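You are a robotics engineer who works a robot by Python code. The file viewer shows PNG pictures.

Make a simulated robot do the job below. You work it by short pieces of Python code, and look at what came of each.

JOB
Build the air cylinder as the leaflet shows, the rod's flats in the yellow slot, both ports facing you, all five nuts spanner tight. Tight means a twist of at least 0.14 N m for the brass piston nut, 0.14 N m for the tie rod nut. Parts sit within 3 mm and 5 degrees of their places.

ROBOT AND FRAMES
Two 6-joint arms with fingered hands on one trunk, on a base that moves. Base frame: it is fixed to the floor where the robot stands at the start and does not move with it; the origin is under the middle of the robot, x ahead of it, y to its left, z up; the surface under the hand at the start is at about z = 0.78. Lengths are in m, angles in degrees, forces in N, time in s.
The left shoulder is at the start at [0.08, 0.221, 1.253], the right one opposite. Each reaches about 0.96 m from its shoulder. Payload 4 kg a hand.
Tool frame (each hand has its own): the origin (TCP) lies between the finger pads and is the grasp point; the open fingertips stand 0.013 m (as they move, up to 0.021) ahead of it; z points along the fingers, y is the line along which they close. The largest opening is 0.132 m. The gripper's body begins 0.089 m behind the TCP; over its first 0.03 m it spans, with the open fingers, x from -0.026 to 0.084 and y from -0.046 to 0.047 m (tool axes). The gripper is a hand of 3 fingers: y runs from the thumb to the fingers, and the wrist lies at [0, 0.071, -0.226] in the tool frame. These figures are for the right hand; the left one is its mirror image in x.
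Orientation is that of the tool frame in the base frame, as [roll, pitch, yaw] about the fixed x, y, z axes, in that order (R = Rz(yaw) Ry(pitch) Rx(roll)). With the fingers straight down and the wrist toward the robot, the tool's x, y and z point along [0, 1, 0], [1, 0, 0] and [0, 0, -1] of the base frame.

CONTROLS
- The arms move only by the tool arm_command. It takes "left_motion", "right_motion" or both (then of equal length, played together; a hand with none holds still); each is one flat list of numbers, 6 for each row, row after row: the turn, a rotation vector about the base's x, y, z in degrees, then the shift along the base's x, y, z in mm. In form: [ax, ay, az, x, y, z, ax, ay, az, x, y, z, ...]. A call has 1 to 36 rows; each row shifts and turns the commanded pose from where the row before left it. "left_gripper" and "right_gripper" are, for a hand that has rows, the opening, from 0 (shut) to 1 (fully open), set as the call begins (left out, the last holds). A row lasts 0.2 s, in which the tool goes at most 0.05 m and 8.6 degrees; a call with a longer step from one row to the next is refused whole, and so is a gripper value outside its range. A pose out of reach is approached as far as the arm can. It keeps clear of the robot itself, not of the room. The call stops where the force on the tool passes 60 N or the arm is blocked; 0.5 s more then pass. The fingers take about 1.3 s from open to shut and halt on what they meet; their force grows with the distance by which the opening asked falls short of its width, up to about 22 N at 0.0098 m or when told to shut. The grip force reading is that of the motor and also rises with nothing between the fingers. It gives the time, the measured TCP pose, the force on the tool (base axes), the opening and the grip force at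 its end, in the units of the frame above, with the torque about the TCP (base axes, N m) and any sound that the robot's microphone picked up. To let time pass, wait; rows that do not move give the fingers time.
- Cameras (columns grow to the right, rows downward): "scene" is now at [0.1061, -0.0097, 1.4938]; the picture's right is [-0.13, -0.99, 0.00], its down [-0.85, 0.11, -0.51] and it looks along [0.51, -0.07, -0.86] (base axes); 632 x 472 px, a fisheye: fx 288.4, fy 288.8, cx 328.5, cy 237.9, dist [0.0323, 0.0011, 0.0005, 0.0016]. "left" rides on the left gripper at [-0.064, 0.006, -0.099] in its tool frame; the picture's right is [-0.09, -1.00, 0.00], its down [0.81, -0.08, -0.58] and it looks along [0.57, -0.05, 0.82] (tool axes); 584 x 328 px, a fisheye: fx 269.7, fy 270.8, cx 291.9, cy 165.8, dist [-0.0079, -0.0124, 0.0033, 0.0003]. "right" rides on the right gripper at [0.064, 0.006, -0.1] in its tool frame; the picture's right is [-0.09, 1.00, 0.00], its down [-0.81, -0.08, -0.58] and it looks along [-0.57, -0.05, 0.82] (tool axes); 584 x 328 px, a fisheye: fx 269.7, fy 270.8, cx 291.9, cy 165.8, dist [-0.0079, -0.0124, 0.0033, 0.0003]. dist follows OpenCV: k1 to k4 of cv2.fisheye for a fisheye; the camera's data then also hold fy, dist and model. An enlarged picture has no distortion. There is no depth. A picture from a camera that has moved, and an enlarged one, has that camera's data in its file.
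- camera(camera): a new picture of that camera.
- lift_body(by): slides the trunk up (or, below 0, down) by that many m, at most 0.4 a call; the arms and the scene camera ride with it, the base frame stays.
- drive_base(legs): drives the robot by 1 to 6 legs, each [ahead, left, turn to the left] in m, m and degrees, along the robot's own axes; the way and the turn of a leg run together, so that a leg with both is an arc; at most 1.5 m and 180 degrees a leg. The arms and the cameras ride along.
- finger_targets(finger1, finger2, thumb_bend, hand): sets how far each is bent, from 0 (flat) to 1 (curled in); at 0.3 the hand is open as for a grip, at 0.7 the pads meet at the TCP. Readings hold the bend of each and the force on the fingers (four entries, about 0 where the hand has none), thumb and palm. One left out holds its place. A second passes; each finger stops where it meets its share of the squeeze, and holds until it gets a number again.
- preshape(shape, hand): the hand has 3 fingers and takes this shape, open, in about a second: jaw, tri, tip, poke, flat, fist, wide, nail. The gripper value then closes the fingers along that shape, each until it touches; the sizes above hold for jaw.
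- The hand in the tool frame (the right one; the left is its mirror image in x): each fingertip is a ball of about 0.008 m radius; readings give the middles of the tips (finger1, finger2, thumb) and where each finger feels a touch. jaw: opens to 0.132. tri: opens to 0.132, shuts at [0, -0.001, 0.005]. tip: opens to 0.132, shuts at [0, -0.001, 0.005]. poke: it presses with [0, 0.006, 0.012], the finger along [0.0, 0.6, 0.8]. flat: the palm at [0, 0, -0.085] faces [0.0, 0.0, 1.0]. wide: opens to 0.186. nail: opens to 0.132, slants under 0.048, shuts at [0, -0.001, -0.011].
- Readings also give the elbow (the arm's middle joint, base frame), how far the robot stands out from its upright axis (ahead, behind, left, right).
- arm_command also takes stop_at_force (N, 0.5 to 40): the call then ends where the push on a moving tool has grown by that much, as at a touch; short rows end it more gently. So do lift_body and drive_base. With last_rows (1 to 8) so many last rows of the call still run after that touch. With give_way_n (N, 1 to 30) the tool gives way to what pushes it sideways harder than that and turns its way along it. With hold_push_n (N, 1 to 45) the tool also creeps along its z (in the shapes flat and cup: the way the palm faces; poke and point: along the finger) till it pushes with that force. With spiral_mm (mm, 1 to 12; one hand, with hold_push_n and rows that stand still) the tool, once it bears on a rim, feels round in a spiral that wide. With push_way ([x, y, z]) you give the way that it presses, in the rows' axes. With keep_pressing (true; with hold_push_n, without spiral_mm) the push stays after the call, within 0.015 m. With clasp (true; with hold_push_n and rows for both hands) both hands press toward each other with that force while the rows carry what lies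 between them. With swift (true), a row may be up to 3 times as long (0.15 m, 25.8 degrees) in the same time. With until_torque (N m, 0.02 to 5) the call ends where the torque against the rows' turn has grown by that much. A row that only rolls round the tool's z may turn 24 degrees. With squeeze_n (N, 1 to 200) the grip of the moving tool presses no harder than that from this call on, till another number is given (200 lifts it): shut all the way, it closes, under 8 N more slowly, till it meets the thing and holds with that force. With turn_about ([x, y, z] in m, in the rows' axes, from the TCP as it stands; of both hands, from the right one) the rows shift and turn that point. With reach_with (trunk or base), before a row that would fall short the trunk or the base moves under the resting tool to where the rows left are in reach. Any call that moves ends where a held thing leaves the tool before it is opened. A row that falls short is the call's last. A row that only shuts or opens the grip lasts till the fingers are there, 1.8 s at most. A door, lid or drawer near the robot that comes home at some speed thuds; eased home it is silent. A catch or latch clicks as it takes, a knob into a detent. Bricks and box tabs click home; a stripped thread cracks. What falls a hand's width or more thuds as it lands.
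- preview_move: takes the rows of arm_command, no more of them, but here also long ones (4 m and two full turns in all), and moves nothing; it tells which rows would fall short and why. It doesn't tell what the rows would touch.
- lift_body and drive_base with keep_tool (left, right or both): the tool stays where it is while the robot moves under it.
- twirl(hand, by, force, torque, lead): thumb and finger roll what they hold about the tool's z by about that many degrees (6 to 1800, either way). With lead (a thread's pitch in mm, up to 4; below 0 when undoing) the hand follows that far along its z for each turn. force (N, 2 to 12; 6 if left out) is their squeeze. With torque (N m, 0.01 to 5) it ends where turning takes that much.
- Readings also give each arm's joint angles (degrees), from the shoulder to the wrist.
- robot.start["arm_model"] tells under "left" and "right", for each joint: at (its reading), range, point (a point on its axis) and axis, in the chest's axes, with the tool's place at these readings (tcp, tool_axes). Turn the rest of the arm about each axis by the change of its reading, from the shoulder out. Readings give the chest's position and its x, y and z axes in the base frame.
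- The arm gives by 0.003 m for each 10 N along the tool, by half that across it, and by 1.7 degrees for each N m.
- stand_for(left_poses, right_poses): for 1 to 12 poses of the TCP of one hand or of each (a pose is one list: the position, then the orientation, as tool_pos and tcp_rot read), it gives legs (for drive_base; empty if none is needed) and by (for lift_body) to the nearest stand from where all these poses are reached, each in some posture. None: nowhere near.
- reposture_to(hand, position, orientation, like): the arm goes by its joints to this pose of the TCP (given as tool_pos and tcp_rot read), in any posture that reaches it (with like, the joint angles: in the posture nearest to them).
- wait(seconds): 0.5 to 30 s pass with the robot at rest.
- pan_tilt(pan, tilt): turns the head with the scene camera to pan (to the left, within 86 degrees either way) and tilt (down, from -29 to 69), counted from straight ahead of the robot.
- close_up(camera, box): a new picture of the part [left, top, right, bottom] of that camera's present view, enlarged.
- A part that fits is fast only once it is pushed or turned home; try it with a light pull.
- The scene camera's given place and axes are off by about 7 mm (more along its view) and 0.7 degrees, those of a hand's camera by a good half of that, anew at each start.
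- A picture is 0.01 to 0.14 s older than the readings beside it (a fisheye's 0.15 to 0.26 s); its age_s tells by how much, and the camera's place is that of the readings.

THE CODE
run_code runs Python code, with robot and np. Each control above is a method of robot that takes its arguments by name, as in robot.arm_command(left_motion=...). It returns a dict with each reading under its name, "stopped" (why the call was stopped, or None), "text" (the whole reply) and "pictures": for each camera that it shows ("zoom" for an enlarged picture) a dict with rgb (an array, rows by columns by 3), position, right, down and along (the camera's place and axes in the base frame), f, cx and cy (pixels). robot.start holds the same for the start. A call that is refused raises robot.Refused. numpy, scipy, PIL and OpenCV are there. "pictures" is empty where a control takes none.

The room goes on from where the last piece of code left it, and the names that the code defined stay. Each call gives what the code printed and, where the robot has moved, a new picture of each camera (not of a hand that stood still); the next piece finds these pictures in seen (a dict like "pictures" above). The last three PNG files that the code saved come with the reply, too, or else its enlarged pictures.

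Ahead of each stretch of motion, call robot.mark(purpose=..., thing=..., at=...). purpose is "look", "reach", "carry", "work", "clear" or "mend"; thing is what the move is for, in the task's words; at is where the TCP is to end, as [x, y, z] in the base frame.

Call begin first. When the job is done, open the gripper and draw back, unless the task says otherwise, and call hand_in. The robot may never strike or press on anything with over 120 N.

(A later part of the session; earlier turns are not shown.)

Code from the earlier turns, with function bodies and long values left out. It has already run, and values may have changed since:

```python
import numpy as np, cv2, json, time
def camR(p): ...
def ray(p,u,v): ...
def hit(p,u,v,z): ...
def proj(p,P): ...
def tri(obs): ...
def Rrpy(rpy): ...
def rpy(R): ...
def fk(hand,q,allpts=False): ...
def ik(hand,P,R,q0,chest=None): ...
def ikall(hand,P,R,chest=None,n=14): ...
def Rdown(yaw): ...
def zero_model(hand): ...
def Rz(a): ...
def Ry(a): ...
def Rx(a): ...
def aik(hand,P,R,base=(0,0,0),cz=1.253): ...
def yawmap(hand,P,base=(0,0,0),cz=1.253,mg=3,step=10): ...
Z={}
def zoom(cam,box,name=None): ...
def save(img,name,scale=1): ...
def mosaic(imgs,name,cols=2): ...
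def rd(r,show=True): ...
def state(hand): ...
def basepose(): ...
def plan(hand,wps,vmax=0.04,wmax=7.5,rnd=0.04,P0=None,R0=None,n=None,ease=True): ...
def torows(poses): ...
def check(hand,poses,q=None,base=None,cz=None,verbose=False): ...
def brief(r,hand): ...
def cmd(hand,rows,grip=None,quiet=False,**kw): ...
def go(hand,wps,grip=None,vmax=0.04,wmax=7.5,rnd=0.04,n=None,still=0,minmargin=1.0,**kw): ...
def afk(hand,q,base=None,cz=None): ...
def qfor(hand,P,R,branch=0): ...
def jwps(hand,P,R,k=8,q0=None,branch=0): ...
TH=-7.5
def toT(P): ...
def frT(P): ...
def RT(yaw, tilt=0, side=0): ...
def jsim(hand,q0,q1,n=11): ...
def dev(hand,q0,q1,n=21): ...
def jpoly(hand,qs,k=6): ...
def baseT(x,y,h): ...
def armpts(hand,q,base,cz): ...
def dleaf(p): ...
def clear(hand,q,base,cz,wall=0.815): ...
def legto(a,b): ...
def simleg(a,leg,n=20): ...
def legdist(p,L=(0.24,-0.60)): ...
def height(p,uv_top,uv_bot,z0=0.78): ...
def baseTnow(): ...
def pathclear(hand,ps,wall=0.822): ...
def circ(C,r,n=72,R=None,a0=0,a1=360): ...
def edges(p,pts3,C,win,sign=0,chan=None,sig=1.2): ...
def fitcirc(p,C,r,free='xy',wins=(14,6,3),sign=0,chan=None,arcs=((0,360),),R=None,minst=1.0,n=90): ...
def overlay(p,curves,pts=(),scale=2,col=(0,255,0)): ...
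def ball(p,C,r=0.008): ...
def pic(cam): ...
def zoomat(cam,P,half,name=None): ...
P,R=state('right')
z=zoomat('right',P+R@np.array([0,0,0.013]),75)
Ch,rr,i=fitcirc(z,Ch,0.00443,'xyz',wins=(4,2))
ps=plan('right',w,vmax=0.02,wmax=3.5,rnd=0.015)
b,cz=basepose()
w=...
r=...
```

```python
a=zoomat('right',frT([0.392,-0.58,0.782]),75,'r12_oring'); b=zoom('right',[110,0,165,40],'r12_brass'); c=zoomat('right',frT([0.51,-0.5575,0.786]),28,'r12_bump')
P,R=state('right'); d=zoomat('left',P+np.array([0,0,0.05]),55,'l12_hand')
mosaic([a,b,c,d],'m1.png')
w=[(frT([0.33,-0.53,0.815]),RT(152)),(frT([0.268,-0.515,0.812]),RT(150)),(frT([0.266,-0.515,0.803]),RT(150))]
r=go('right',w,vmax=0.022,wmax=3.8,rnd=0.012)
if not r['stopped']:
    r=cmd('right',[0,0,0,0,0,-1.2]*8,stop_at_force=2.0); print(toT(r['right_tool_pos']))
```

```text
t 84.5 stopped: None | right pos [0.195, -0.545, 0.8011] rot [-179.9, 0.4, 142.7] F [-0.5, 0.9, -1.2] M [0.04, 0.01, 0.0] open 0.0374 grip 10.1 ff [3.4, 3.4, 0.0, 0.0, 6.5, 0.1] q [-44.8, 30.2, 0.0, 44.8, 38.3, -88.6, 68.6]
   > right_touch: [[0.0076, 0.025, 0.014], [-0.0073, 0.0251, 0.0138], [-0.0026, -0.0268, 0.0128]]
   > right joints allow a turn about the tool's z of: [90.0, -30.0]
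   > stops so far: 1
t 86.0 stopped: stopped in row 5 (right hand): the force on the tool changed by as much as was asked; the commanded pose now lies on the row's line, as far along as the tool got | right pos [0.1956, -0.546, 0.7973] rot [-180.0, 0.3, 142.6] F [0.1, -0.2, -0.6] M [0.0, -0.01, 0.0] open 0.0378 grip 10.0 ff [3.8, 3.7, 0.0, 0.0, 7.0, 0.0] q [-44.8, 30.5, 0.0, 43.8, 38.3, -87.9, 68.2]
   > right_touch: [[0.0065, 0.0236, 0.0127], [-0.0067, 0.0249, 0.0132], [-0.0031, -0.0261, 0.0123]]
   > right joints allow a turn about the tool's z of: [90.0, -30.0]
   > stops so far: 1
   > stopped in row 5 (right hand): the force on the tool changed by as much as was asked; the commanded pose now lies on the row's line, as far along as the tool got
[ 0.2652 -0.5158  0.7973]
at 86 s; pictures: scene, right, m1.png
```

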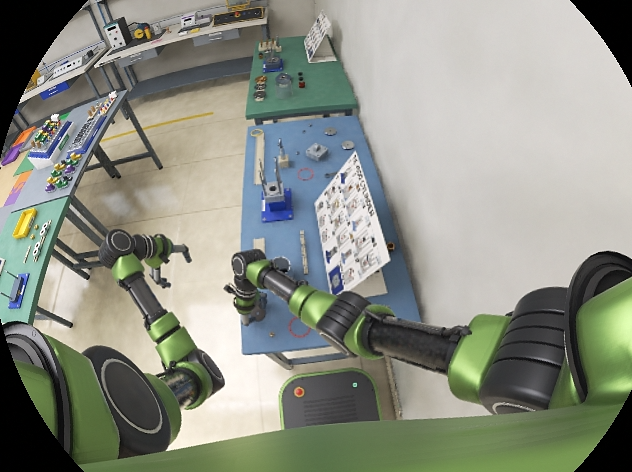

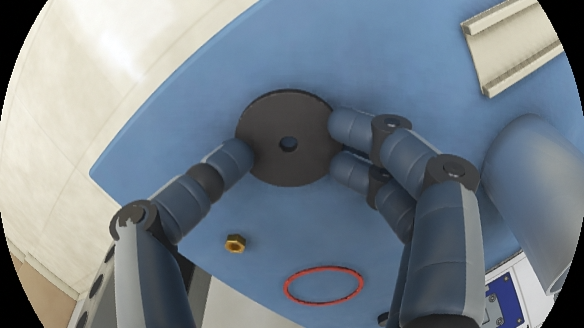

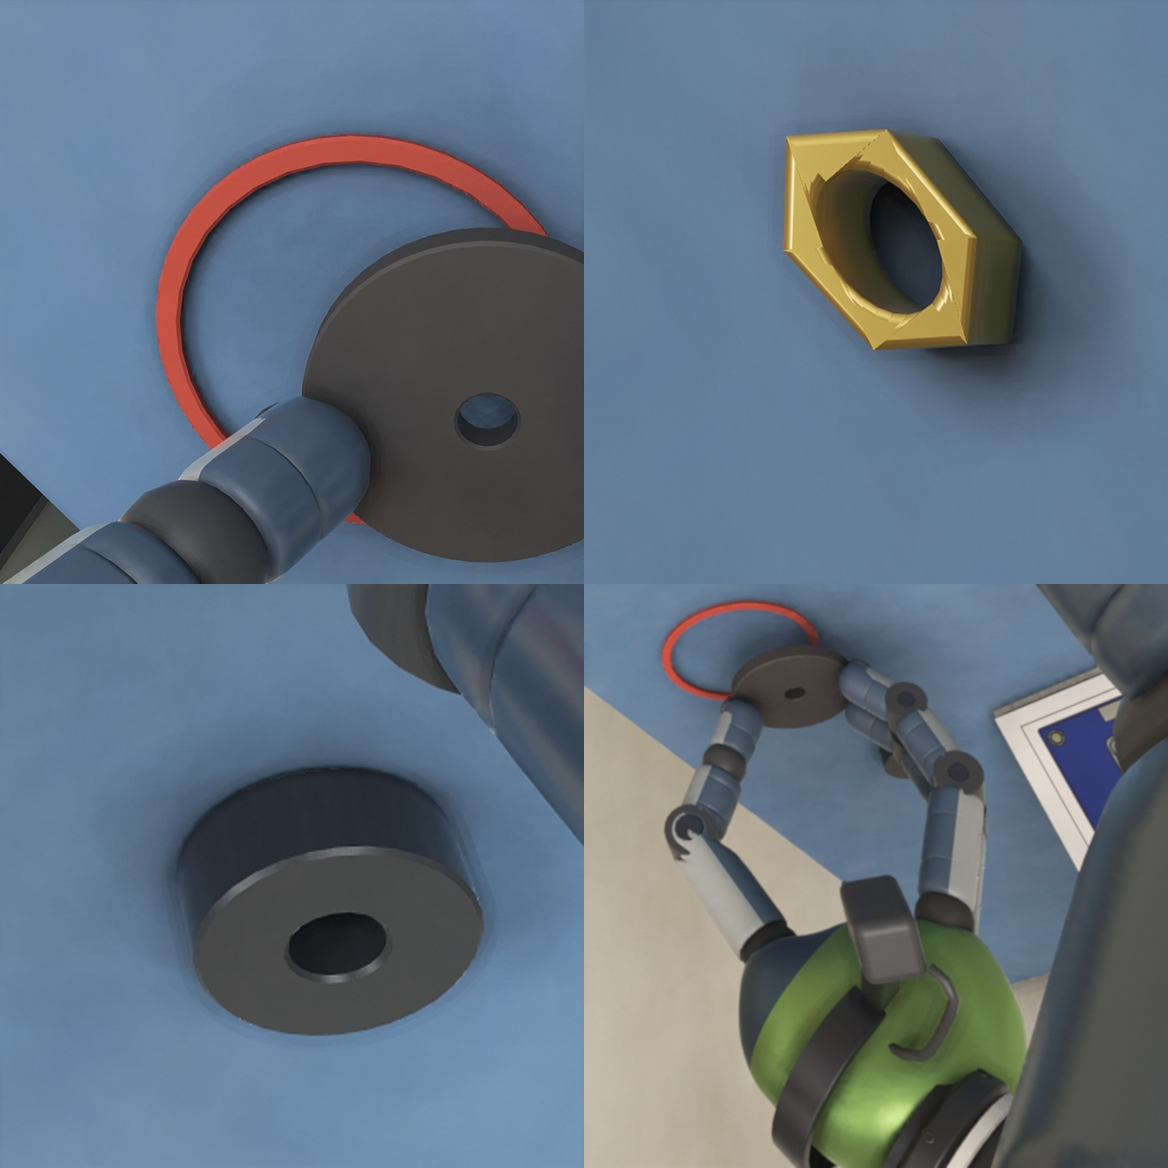

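```python
a=zoomat('right',frT([0.392,-0.58,0.782]),50,'r13_oring'); b=zoomat('right',frT([0.3014,-0.5974,0.784]),22,'r13_brass'); c=zoom('right',[440,0,570,110],'r13_rack'); d=zoomat('right',frT([0.365,-0.562,0.782]),14,'r13_cord')
mosaic([a,b,c,d],'m1.png')
z=Z['r12_oring']
red=(1,-0.5,-0.5)
Co,ro,i=fitcirc(z,frT([0.392,-0.58,0.782]),0.0345,'xyr',sign=-1,chan=red,wins=(30,10,4),arcs=((150,290),)); print(toT(Co),ro,i)
Ci,ri,i=fitcirc(z,Co,0.031,'xyr',sign=1,chan=red,wins=(20,8,4),arcs=((150,290),)); print(toT(Ci),ri,i)
z=Z['r12_bump']; Cb,rb,i=fitcirc(z,hit(z,338,362,0.79),0.0128,'xyr',wins=(14,6,3),arcs=((-90,90),)); print(toT(Cb),rb,i, height(z,(322,265),(313,185)), np.linalg.norm(hit(z,195,372,0.789)-hit(z,483,340,0.789)), np.linalg.norm(hit(z,289,368,0.789)-hit(z,387,356,0.789)))
BUSH=np.array([0.7572,-0.3355,0.78])
w=[(frT([0.28,-0.522,0.83]),RT(150)),(frT([0.45,-0.57,0.85]),RT(165,0,14)),(frT([0.62,-0.585,0.85]),RT(185,0,26)),(frT([0.745,-0.56,0.85]),RT(189,0,26)),(frT([0.757,-0.44,0.845]),RT(189,0,20)),(frT([0.757,-0.36,0.835]),RT(189,0,9)),(frT([0.757,-0.340,0.826]),RT(189,0,3))]
ps=plan('right',w,vmax=0.035,wmax=6,rnd=0.02); pathclear('right',ps)
b,cz=basepose()
for zz in [0.815,0.81,0.805]: print([ (np.round(x[0]),round(x[1])) for x in aik('right',frT([0.757,-0.3355,zz]),RT(189),b,cz) if x[0][5]<0])
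```

```text
numpy/_core/fromnumeric.py:3860: RuntimeWarning: Mean of empty slice.
  return _methods._mean(a, axis=axis, dtype=dtype,
numpy/_core/_methods.py:144: RuntimeWarning: invalid value encountered in scalar divide
  ret = ret.dtype.type(ret / rcount)
[ 0.4367 -0.6187  0.782 ] 0.01201444575583428 {'rms': nan, 'n': 0, 'inl': 0}
[ 0.4691 -0.6102  0.782 ] 0.06405492480587253 {'rms': 0.0, 'n': 1, 'inl': 1}
[ 0.5185 -0.5558  0.79  ] 0.01284231741964117 {'rms': 0.45, 'n': 45, 'inl': 36} 0.008900000000000019 0.025896965314678007 0.008836528151198252
[ 0.265 -0.516  0.797] [-45.  30.   0.  45.  38. -88.  69.] 27 leaf 0.188 elbow wall 0.238 elbow
[ 0.272 -0.519  0.812] [-45.  27.   0.  52.  38. -92.  71.] 23 leaf 0.185 elbow wall 0.226 elbow
[ 0.296 -0.527  0.832] [-44.  21.   0.  65.  37. -98.  73.] 17 leaf 0.176 fore wall 0.200 elbow
[ 0.328 -0.536  0.836] [ -43.   15.    0.   75.   35. -102.   71.] 13 leaf 0.167 fore wall 0.174 elbow
[ 0.36  -0.545  0.839] [ -42.    9.    0.   83.   32. -105.   68.] 10 leaf 0.159 fore wall 0.149 elbow
[ 0.392 -0.554  0.843] [ -40.    4.    0.   91.   29. -107.   65.] 8 leaf 0.153 fore wall 0.126 elbow
[ 0.424 -0.563  0.847] [ -39.   -1.    0.   97.   26. -109.   60.] 6 leaf 0.146 fore wall 0.104 elbow
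[ 0.457 -0.57   0.85 ] [ -37.   -6.    0.  103.   23. -111.   55.] 4 leaf 0.130 palm wall 0.085 elbow
[ 0.49  -0.574  0.85 ] [ -34.  -10.    0.  107.   19. -112.   48.] 3 leaf 0.112 palm wall 0.070 elbow
[ 0.524 -0.577  0.85 ] [ -31.  -13.    0.  110.   15. -112.   40.] 3 leaf 0.097 wrist wall 0.059 elbow
[ 0.557 -0.579  0.85 ] [ -27.  -17.    0.  113.   10. -112.   31.] 3 leaf 0.083 wrist wall 0.051 elbow
[ 0.59  -0.582  0.85 ] [ -22.  -21.    0.  116.    5. -110.   22.] 5 leaf 0.075 wrist wall 0.048 elbow
[ 0.624 -0.583  0.85 ] [ -16.  -24.    0.  118.    1. -108.   11.] 7 leaf 0.072 wrist wall 0.054 elbow
[ 0.657 -0.578  0.85 ] [  -8.  -24.    0.  118.   -2. -108.    2.] 7 leaf 0.066 wrist wall 0.069 elbow
[ 0.69  -0.571  0.85 ] [   0.  -23.    0.  117.   -5. -108.   -8.] 7 leaf 0.061 wrist wall 0.079 wrist
[ 0.723 -0.564  0.85 ] [   8.  -22.    0.  116.   -8. -107.  -17.] 8 leaf 0.058 wrist wall 0.048 wrist
[ 0.746 -0.544  0.849] [  12.  -18.    0.  113.   -9. -108.  -22.] 7 leaf 0.048 wrist wall 0.025 wrist
[ 0.75  -0.511  0.848] [  11.  -11.    0.  108.   -9. -111.  -21.] 4 leaf 0.029 wrist wall 0.022 wrist
[ 0.753 -0.478  0.847] [  10.   -5.    0.  102.  -10. -113.  -21.] 2 leaf 0.027 wrist wall 0.018 wrist
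[ 0.756 -0.444  0.845] [  10.    1.    0.   95.  -10. -114.  -21.] 1 leaf 0.029 wrist wall 0.015 wrist
[ 0.757 -0.411  0.841] [   8.    9.    0.   85.  -10. -116.  -20.] -1 leaf 0.027 cam wall 0.015 wrist
[ 0.757 -0.378  0.837] [   8.   17.    0.   73.  -11. -117.  -19.] -2 leaf 0.023 cam wall 0.014 wrist
[ 0.757 -0.35   0.83 ] [   7.   27.    0.   56.  -11. -116.  -18.] -1 leaf 0.022 wrist wall 0.014 wrist
[ 0.757 -0.34   0.826] [   7.   32.    0.   46.  -11. -114.  -17.] 1 leaf 0.020 wrist wall 0.014 wrist
[(array([   6.,   39.,    0.,   31.,  -11., -109.,  -16.]), 6)]
[(array([   6.,   40.,    0.,   28.,  -11., -107.,  -15.]), 8)]
[(array([   6.,   42.,    0.,   24.,  -10., -105.,  -15.]), 10)]
at 86 s; pictures: m1.png
```

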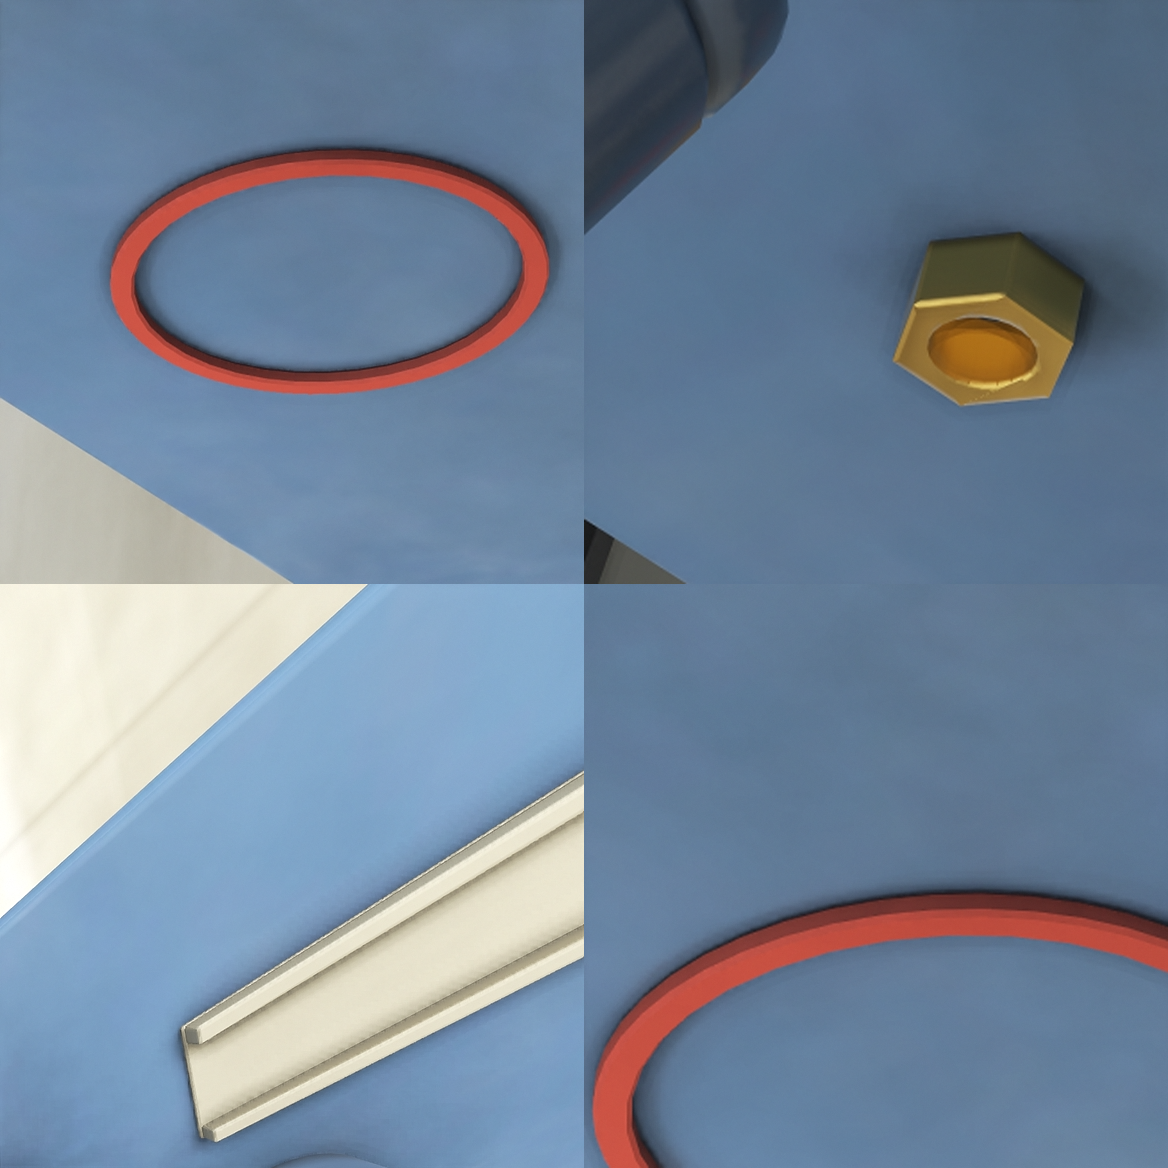

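```python
robot.mark(purpose='clear',thing='magnet disc',at=[float(x) for x in frT([0.27,-0.517,0.825])])
r=cmd('right',[0,0,0,0,0,0],grip=0.42,squeeze_n=200,quiet=True)
w=[(frT([0.268,-0.517,0.825]),RT(150)),(frT([0.45,-0.57,0.85]),RT(165,0,16)),(frT([0.62,-0.585,0.85]),RT(185,0,27)),(frT([0.745,-0.56,0.85]),RT(189,0,28)),(frT([0.756,-0.44,0.845]),RT(189,0,24)),(frT([0.756,-0.365,0.838]),RT(189,0,14)),(frT([0.7565,-0.342,0.829]),RT(189,0,7))]
ps=plan('right',w,vmax=0.035,wmax=6,rnd=0.02); print(check('right',ps),len(ps))
pv=robot.preview_move(right_motion=torows(ps))['text']; print(pv)
if 'every row' in pv:
    robot.mark(purpose='reach',thing='bush',at=[float(x) for x in frT([0.757,-0.3355,0.807])])
    r=go('right',w,vmax=0.035,wmax=6,rnd=0.02,grip=0.36); print(toT(r['right_tool_pos']),r['right_fingertips'])
    z=zoomat('right',frT([0.757,-0.3355,0.80]),60,'r14_bush'); a=zoom('scene',[345,200,465,320])
    C,rr,i=fitcirc(z,frT([0.7575,-0.3355,0.8049]),0.014,'xyr',sign=-1,chan=(1,0.3,-1),wins=(30,8,3)); print(toT(C),rr,i)
    mosaic([overlay(z,[circ(C,rr)],scale=1),a],'m1.png')
```

```text
(np.float64(0.1), np.float64(14.3), array([   7.,   28.,    0.,   55.,  -11., -114.,  -17.])) 24
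every row is in reach
right fingertips at the last pose, as now bent (base frame): [[0.693, -0.402, 0.83], [0.717, -0.4, 0.83], [0.707, -0.473, 0.822]]
Traceback (most recent call last):
  File "code62", line 9, in <module>
    r=go('right',w,vmax=0.035,wmax=6,rnd=0.02,grip=0.36); print(toT(r['right_tool_pos']),r['right_fingertips'])
  File "code15", line 76, in go
    if m<minmargin or j>40: raise RuntimeError('path check %s %s %s'%(m,j,q))
                            ^^^^^^^^^^^^^^^^^^^^^^^^^^^^^^^^^^^^^^^^^^^^^^^^^
RuntimeError: path check 0.1 14.3 [   7.   28.    0.   55.  -11. -114.  -17.]
at 87 s; pictures: scene, right
```

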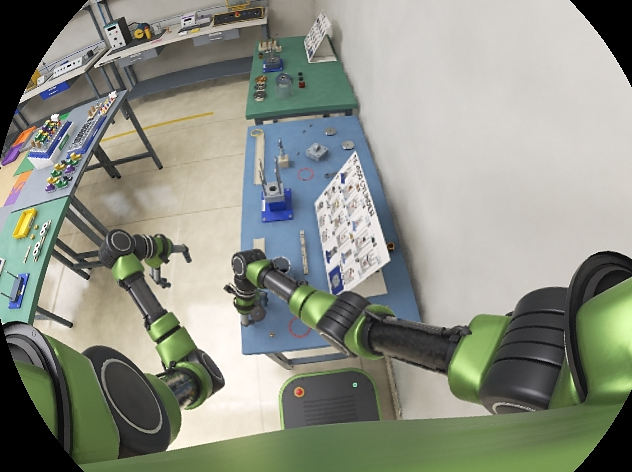

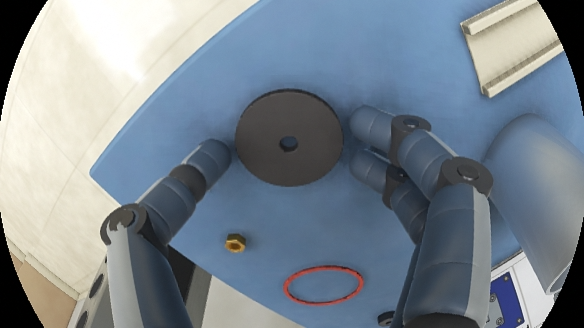

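```python
w=[(frT([0.268,-0.517,0.825]),RT(150)),(frT([0.45,-0.57,0.85]),RT(165,0,17)),(frT([0.62,-0.585,0.85]),RT(185,0,28)),(frT([0.745,-0.56,0.85]),RT(189,0,29)),(frT([0.756,-0.44,0.842]),RT(189,0,28)),(frT([0.756,-0.365,0.834]),RT(189,0,19)),(frT([0.7565,-0.340,0.826]),RT(189,0,9))]
ps=plan('right',w,vmax=0.035,wmax=6,rnd=0.02); print(check('right',ps),len(ps))
r=go('right',w,vmax=0.035,wmax=6,rnd=0.02,grip=0.36); print(toT(r['right_tool_pos']),r['right_fingertips'])
z=zoomat('right',frT([0.757,-0.3355,0.80]),60,'r14_bush'); a=zoom('scene',[345,200,465,320])
C,rr,i=fitcirc(z,frT([0.7575,-0.3355,0.8049]),0.014,'xyr',sign=-1,chan=(1,0.3,-1),wins=(30,8,3)); print(toT(C),rr,i)
mosaic([overlay(z,[circ(C,rr)],scale=1),a],'m1.png')
```

```text
(np.float64(2.3), np.float64(13.8), array([   7.,   27.,    0.,   57.,  -10., -113.,  -17.])) 24
t 92.1 stopped: None | right pos [0.7066, -0.4354, 0.8266] rot [171.3, 1.2, -178.5] F [0.6, -0.6, -0.3] M [-0.03, -0.02, -0.02] open 0.0465 grip 0.0 ff [0.0, 0.1, 0.0, 0.1, 0.1, 0.1] q [6.7, 27.1, 0.0, 55.9, -10.1, -112.6, -17.3]
   > right joints allow a turn about the tool's z of: [190.0, -150.0]
   > stops so far: 1
[ 0.7574 -0.3394  0.8266] [[0.0119, 0.032, 0.0055], [-0.0116, 0.0329, 0.005], [-0.0003, -0.0323, 0.0041]]
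[ 0.7559 -0.3364  0.8049] 0.013912041004820536 {'rms': 0.22, 'n': 90, 'inl': 90}
at 92 s; pictures: scene, right, m1.png
```

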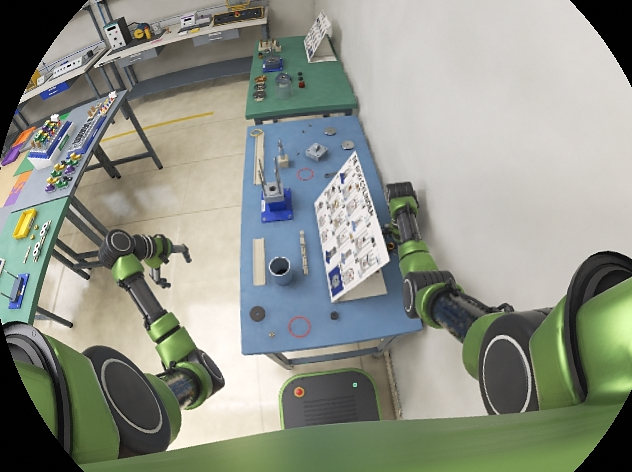

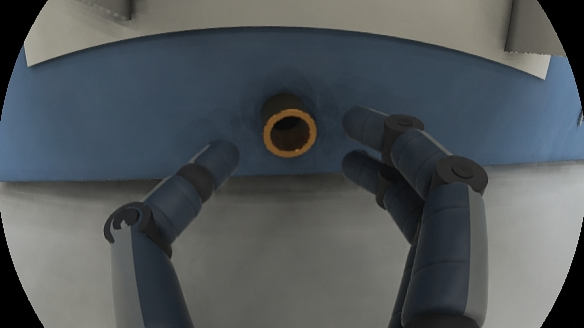

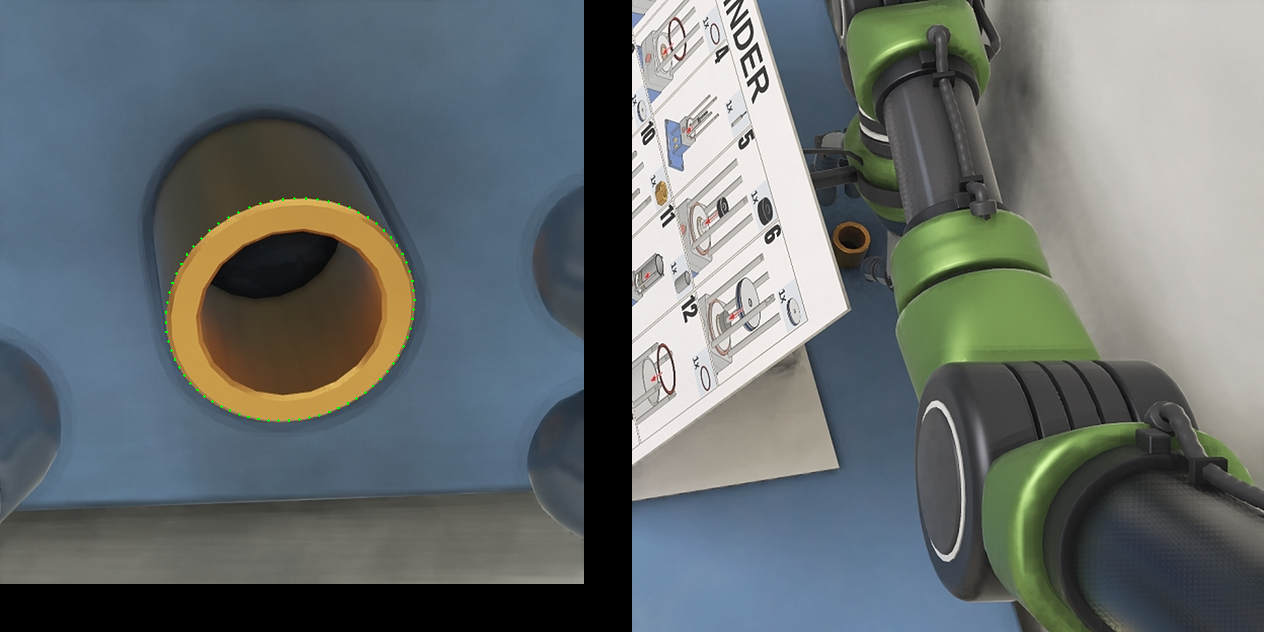

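```python
tg=frT([0.7552,-0.338,0.8070])
r=go('right',[(tg,RT(189))],vmax=0.008,wmax=2.5,quiet=True); P,R=state('right'); print(toT(P),rpy(Rz(-TH)@R))
if np.linalg.norm(P-tg)>0.001:
    r=go('right',[(tg,RT(189))],n=1,quiet=True); P,R=state('right'); print(toT(P),rpy(Rz(-TH)@R))
r=cmd('right',[0]*6*2,grip=0.0,squeeze_n=9); print(r['right_fingertips'])
P,R=state('right'); z=zoomat('right',P+R@np.array([0,0.002,0.008]),60,'r15_bush')
C,rr,i=fitcirc(z,P+R@np.array([0,0.002,0.002]),0.0139,'xy',sign=-1,chan=(1,0.3,-1),wins=(30,8,3)); print(R.T@(C-P),rr,i)
save(overlay(z,[circ(C,rr),circ(C-[0,0,0.025],rr)],scale=1),'m1.png')
```

```text
[ 0.7548 -0.3372  0.807 ] [ 179.7   -0.1 -170.9]
t 96.1 stopped: None | right pos [0.7042, -0.433, 0.8069] rot [179.6, -0.2, -178.2] F [0.3, 0.3, 0.9] M [-0.02, 0.0, 0.02] open 0.0199 grip 6.5 ff [2.4, 4.2, 0.0, 0.0, 6.6, 0.0] q [6.0, 39.9, 0.0, 28.8, -10.2, -106.8, -15.2]
   > left_mean force: [-0.04, -0.02, 0.04]
   > right_mean force: [-0.15, 0.1, 0.27]
   > right_touch: [[0.0077, 0.0104, 0.0053], [-0.0091, 0.0135, 0.0046], [-0.0004, -0.0129, 0.0035]]
   > right joints allow a turn about the tool's z of: [190.0, -150.0]
   > stops so far: 1
[[0.0115, 0.0153, 0.0055], [-0.0117, 0.0182, 0.005], [-0.0003, -0.02, 0.0046]]
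[-0.0029  0.0007  0.002 ] 0.0139 {'rms': 1.49, 'n': 28, 'inl': 9}
at 96 s; pictures: scene, right, m1.png
```

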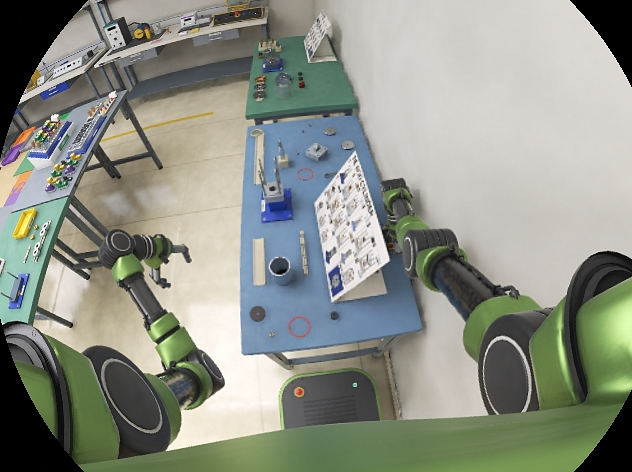

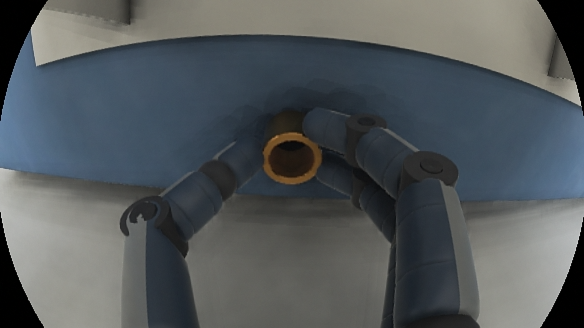

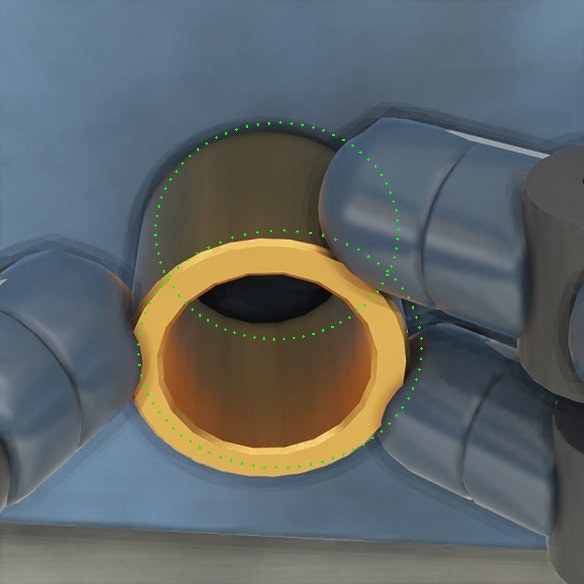

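```python
FX=np.array([0.352,-0.078])
def mg(hand,PT,psi,bs,cz,tilt=0,side=0):
    o=[x for x in aik(hand,frT(PT),RT(psi,tilt,side),bs,cz) if x[0][5]<0]
    return int(round(o[0][1])) if o else -99
def rng(hand,PT,bs,cz,m=4,c=0):
    ok=[p for p in range(c-180,c+180,5) if mg(hand,PT,p,bs,cz)>=m]
    if not ok: return '-'
    out=[];s=ok[0]
    for a,b in zip(ok,ok[1:]+[999]):
        if b-a>5: out.append('%d..%d'%(s,a)); s=b
    return ' '.join(out)
for xs in [-0.10,-0.04,0.02]:
  for cz in [1.47,1.52,1.57]:
    bs=baseT(xs,-0.078,0)
    print(xs,cz,'| fix z.89',rng('right',[*FX,0.89],bs,cz,c=-60),'| z1.0',rng('right',[*FX,1.0],bs,cz,c=-60),'| z1.06',rng('right',[*FX,1.06],bs,cz,c=-60),'| z1.12',rng('right',[*FX,1.12],bs,cz,c=-60),'| bumper',rng('right',[0.514,-0.556,0.795],bs,cz,c=-110),'| oringR',rng('right',[0.392,-0.58,0.795],bs,cz,c=-110),'| nut1',rng('left',[0.53,0.423,0.79],bs,cz,c=300),'| B',rng('left',[0.623,0.351,0.795],bs,cz,c=290))
```

```text
-0.1 1.47 | fix z.89 -165..-70 -50..45 | z1.0 -140..-75 -45..20 | z1.06 -125..-75 -45..10 | z1.12 -110..-75 -40..-5 | bumper -175..-125 -105..-55 | oringR -275..-135 -115..30 | nut1 265..290 305..330 | B -
-0.1 1.52 | fix z.89 -180..-70 -50..60 | z1.0 -150..-70 -45..30 | z1.06 -140..-75 -45..20 | z1.12 -125..-75 -45..5 | bumper - | oringR -225..-130 -115..-25 | nut1 - | B -
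-0.1 1.57 | fix z.89 -205..-70 -50..85 | z1.0 -160..-70 -50..45 | z1.06 -150..-70 -45..30 | z1.12 -135..-75 -45..20 | bumper - | oringR -180..-130 -120..-65 | nut1 - | B -
-0.04 1.47 | fix z.89 -155..-65 -45..45 | z1.0 -130..-70 -40..25 | z1.06 -120..-70 -40..10 | z1.12 -100..-70 -35..-10 | bumper -225..-125 -110..-15 | oringR -280..-140 -120..20 | nut1 220..290 310..380 | B 255..280 295..325
-0.04 1.52 | fix z.89 -165..-65 -45..60 | z1.0 -140..-65 -45..35 | z1.06 -130..-70 -40..20 | z1.12 -115..-70 -40..5 | bumper -185..-125 -110..-50 | oringR -290..-135 -120..35 65..65 | nut1 260..295 305..340 | B -
-0.04 1.57 | fix z.89 -185..-65 -45..75 | z1.0 -155..-65 -45..45 | z1.06 -140..-65 -45..30 | z1.12 -130..-70 -40..20 | bumper - | oringR -225..-135 -120..-30 | nut1 - | B -
0.02 1.47 | fix z.89 -145..-60 -40..50 | z1.0 -125..-60 -35..25 | z1.06 -110..-65 -35..10 | z1.12 -90..-75 -25..-10 | bumper -290..-130 -115..65 | oringR -265..-145 -125..0 | nut1 175..295 310..430 | B 205..285 300..375
0.02 1.52 | fix z.89 -160..-60 -40..60 | z1.0 -135..-60 -35..35 | z1.06 -120..-60 -35..25 | z1.12 -105..-65 -35..10 | bumper -235..-130 -115..-10 | oringR -290..-140 -125..65 | nut1 220..295 310..390 | B 245..285 300..340
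0.02 1.57 | fix z.89 -175..-55 -40..75 | z1.0 -145..-60 -40..45 | z1.06 -130..-60 -35..35 | z1.12 -120..-60 -35..20 | bumper -190..-130 -115..-55 | oringR -280..-140 -125..10 | nut1 265..295 310..340 | B -
at 96 s; pictures: none, as the robot has not moved
```

```python
w1=[(frT([0.7552,-0.341,0.815]),RT(189,0,3)),(frT([0.756,-0.365,0.826]),RT(189,0,17)),(frT([0.756,-0.44,0.835]),RT(189,0,27)),(frT([0.745,-0.56,0.85]),RT(189,0,29))]
b,cz=basepose()
qx=[x for x in aik('right',*w1[-1],b,cz) if x[0][5]<0][0][0]
Pc=frT([0.60,-0.635,0.94]); Rc=RT(75); qc,m=qfor('right',Pc,Rc); print(qc,m)
w2=jpoly('right',[qx,qc],6)
ps=plan('right',w1+w2,vmax=0.03,wmax=7,rnd=0.015); pathclear('right',ps); print(len(ps))
print(robot.preview_move(right_motion=torows(ps)[:216])['text'])
```

```text
[ -3.7648 -30.214    0.     134.9899  37.6058 -90.0072 113.3689] 12.010140750257904
[ 0.755 -0.337  0.807] [   6.   39.    0.   29.  -10. -107.  -16.] 8 leaf 0.018 wrist wall 0.016 wrist
[ 0.755 -0.342  0.814] [   6.   32.    0.   45.  -10. -112.  -16.] 3 leaf 0.018 wrist wall 0.016 wrist
[ 0.756 -0.354  0.821] [   7.   23.    0.   62.  -10. -112.  -17.] 3 leaf 0.019 wrist wall 0.016 wrist
[ 0.756 -0.37   0.826] [   8.   15.    0.   75.   -9. -110.  -18.] 5 leaf 0.018 cam wall 0.015 wrist
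[ 0.756 -0.398  0.83 ] [   8.    7.    0.   85.   -9. -109.  -18.] 6 leaf 0.021 cam wall 0.015 wrist
[ 0.756 -0.427  0.833] [   9.    0.    0.   93.   -8. -107.  -19.] 8 leaf 0.023 wrist wall 0.016 wrist
[ 0.755 -0.456  0.837] [  10.   -5.    0.  100.   -8. -105.  -20.] 10 leaf 0.023 wrist wall 0.017 wrist
[ 0.752 -0.484  0.841] [  11.  -10.    0.  105.   -8. -105.  -20.] 10 leaf 0.023 wrist wall 0.020 wrist
[ 0.749 -0.513  0.844] [  12.  -15.    0.  109.   -8. -105.  -21.] 10 leaf 0.035 wrist wall 0.022 wrist
[ 0.747 -0.542  0.848] [  12.  -19.    0.  114.   -8. -103.  -22.] 12 leaf 0.055 wrist wall 0.025 wrist
[ 0.743 -0.557  0.854] [  13.  -23.    0.  117.   -7. -102.  -17.] 13 leaf 0.072 wrist wall 0.029 wrist
[ 0.741 -0.551  0.861] [  12.  -23.    0.  118.   -4. -102.  -10.] 13 leaf 0.074 wrist wall 0.033 wrist
[ 0.739 -0.546  0.867] [  11.  -24.    0.  119.   -1. -101.   -2.] 14 leaf 0.069 cam wall 0.037 wrist
[ 0.735 -0.543  0.873] [  10.  -24.    0.  120.    1. -100.    5.] 15 leaf 0.058 cam wall 0.041 wrist
[ 0.732 -0.543  0.879] [   9.  -24.    0.  121.    4. -100.   13.] 15 leaf 0.048 cam wall 0.045 wrist
[ 0.729 -0.542  0.884] [  8. -25.   0. 122.   6. -99.  20.] 16 leaf 0.039 cam wall 0.050 wrist
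[ 0.724 -0.544  0.889] [  7. -25.   0. 123.   9. -98.  28.] 17 leaf 0.032 cam wall 0.054 wrist
[ 0.718 -0.547  0.893] [  6. -26.   0. 124.  11. -98.  36.] 17 leaf 0.026 cam wall 0.058 wrist
[ 0.712 -0.551  0.897] [  5. -26.   0. 125.  14. -97.  43.] 18 leaf 0.021 cam wall 0.062 wrist
[ 0.705 -0.556  0.901] [  4. -27.   0. 126.  16. -96.  51.] 19 leaf 0.019 cam wall 0.066 wrist
[ 0.696 -0.563  0.904] [  3. -27.   0. 127.  19. -96.  58.] 19 leaf 0.019 cam wall 0.070 wrist
[ 0.687 -0.57   0.908] [  2. -27.   0. 128.  22. -95.  66.] 19 leaf 0.019 cam wall 0.073 wrist
[ 0.676 -0.578  0.911] [  1. -28.   0. 129.  24. -94.  73.] 18 leaf 0.022 cam wall 0.077 wrist
[ 0.664 -0.588  0.915] [  0. -28.   0. 130.  27. -94.  81.] 17 leaf 0.026 cam wall 0.081 wrist
[ 0.652 -0.597  0.919] [ -1. -29.   0. 131.  29. -93.  88.] 16 leaf 0.030 cam wall 0.082 elbow
[ 0.638 -0.607  0.924] [ -2. -29.   0. 133.  31. -92.  95.] 14 leaf 0.035 cam wall 0.080 elbow
[ 0.623 -0.618  0.931] [ -3. -29.   0. 134.  34. -92. 103.] 13 leaf 0.042 cam wall 0.078 elbow
[ 0.608 -0.629  0.937] [ -3. -30.   0. 135.  36. -91. 110.] 12 leaf 0.050 cam wall 0.075 elbow
[ 0.6   -0.635  0.94 ] [ -4. -30.   0. 135.  38. -90. 113.] 12 leaf 0.054 cam wall 0.074 elbow
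29
every row is in reach
right fingertips at the last pose, as now bent (base frame): [[0.531, -0.703, 0.936], [0.524, -0.726, 0.935], [0.494, -0.7, 0.937]]
at 96 s; pictures: scene
```

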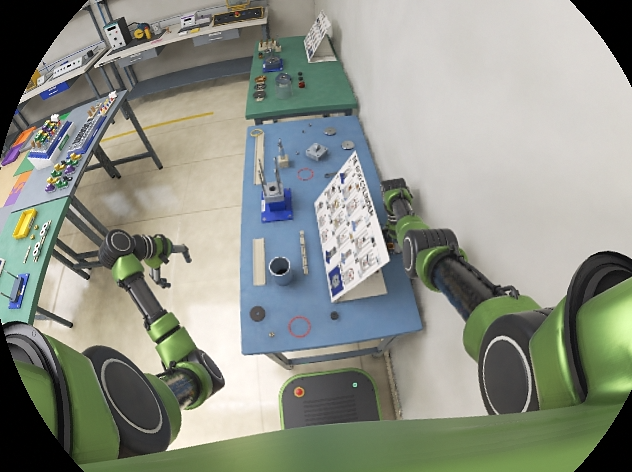

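```python
robot.mark(purpose='carry',thing='bush, to the bore of the front cap',at=[float(x) for x in frT([0.352,-0.078,0.90])])
w1[-1]=(frT([0.742,-0.59,0.85]),RT(189,0,29))
r=go('right',w1,vmax=0.028,wmax=5,rnd=0.01); print(r['right_fingertips'],toT(r['right_tool_pos']))
P,R=state('right'); z=zoomat('right',P+R@np.array([0,0.002,0.008]),60,'r16_bush'); save(z,'m1.png')
qn=np.array(r['right_joint angles']); w2=jpoly('right',[qn,qc],6)
ps=plan('right',w2,vmax=0.03,wmax=7,rnd=0.015); pathclear('right',ps)
```

```text
t 99.4 stopped: None | right pos [0.6586, -0.6824, 0.8501] rot [151.8, 4.6, -180.0] F [0.2, 1.1, -0.6] M [-0.02, -0.01, 0.02] open 0.0179 grip 9.6 ff [3.5, 5.5, 0.1, 0.0, 9.0, 0.0] q [13.3, -26.4, 0.0, 119.0, -8.6, -101.7, -21.9]
   > right_touch: [[0.0063, 0.0104, 0.0053], [-0.0084, 0.0135, 0.0054], [0.0007, -0.0128, 0.0043]]
   > right joints allow a turn about the tool's z of: [0.0, -130.0]
   > stops so far: 1
[[0.0125, 0.0143, 0.0044], [-0.0117, 0.0182, 0.005], [-0.0003, -0.02, 0.0046]] [ 0.742  -0.5906  0.8501]
[ 0.742 -0.591  0.85 ] [  13.  -26.    0.  119.   -9. -102.  -22.] 13 leaf 0.093 wrist wall 0.031 wrist
[ 0.741 -0.587  0.854] [  13.  -27.    0.  119.   -7. -102.  -18.] 13 leaf 0.094 wrist wall 0.033 wrist
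[ 0.739 -0.58   0.861] [  12.  -27.    0.  120.   -5. -101.  -11.] 14 leaf 0.095 wrist wall 0.036 wrist
[ 0.737 -0.572  0.867] [  11.  -27.    0.  121.   -2. -100.   -3.] 15 leaf 0.093 cam wall 0.040 wrist
[ 0.735 -0.568  0.874] [  10.  -27.    0.  122.    1. -100.    5.] 15 leaf 0.080 cam wall 0.044 wrist
[ 0.732 -0.565  0.879] [  9. -27.   0. 123.   3. -99.  12.] 16 leaf 0.069 cam wall 0.047 wrist
[ 0.729 -0.563  0.885] [  8. -28.   0. 124.   6. -98.  20.] 17 leaf 0.059 cam wall 0.051 wrist
[ 0.724 -0.563  0.89 ] [  7. -28.   0. 125.   8. -98.  27.] 17 leaf 0.050 cam wall 0.055 wrist
[ 0.719 -0.565  0.894] [  6. -28.   0. 126.  11. -97.  35.] 18 leaf 0.044 cam wall 0.058 wrist
[ 0.713 -0.567  0.898] [  5. -28.   0. 127.  14. -96.  43.] 19 leaf 0.038 cam wall 0.062 wrist
[ 0.706 -0.571  0.902] [  4. -28.   0. 128.  16. -96.  50.] 19 leaf 0.034 cam wall 0.066 wrist
[ 0.697 -0.576  0.905] [  3. -29.   0. 128.  19. -95.  58.] 19 leaf 0.032 cam wall 0.070 wrist
[ 0.688 -0.582  0.908] [  2. -29.   0. 129.  21. -94.  65.] 18 leaf 0.031 cam wall 0.073 wrist
[ 0.677 -0.589  0.912] [  1. -29.   0. 130.  24. -94.  73.] 17 leaf 0.032 cam wall 0.077 wrist
[ 0.665 -0.597  0.915] [  0. -29.   0. 131.  26. -93.  80.] 16 leaf 0.034 cam wall 0.081 wrist
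[ 0.653 -0.605  0.919] [ -1. -29.   0. 132.  29. -93.  88.] 15 leaf 0.037 cam wall 0.083 elbow
[ 0.638 -0.614  0.924] [ -2. -30.   0. 133.  31. -92.  95.] 14 leaf 0.041 cam wall 0.080 elbow
[ 0.623 -0.624  0.93 ] [ -3. -30.   0. 134.  34. -92. 103.] 13 leaf 0.047 cam wall 0.077 elbow
[ 0.608 -0.634  0.937] [ -3. -30.   0. 135.  36. -91. 110.] 12 leaf 0.053 cam wall 0.075 elbow
[ 0.6   -0.639  0.94 ] [ -4. -30.   0. 135.  38. -90. 113.] 12 leaf 0.057 cam wall 0.074 elbow
at 99 s; pictures: scene, right, m1.png
```

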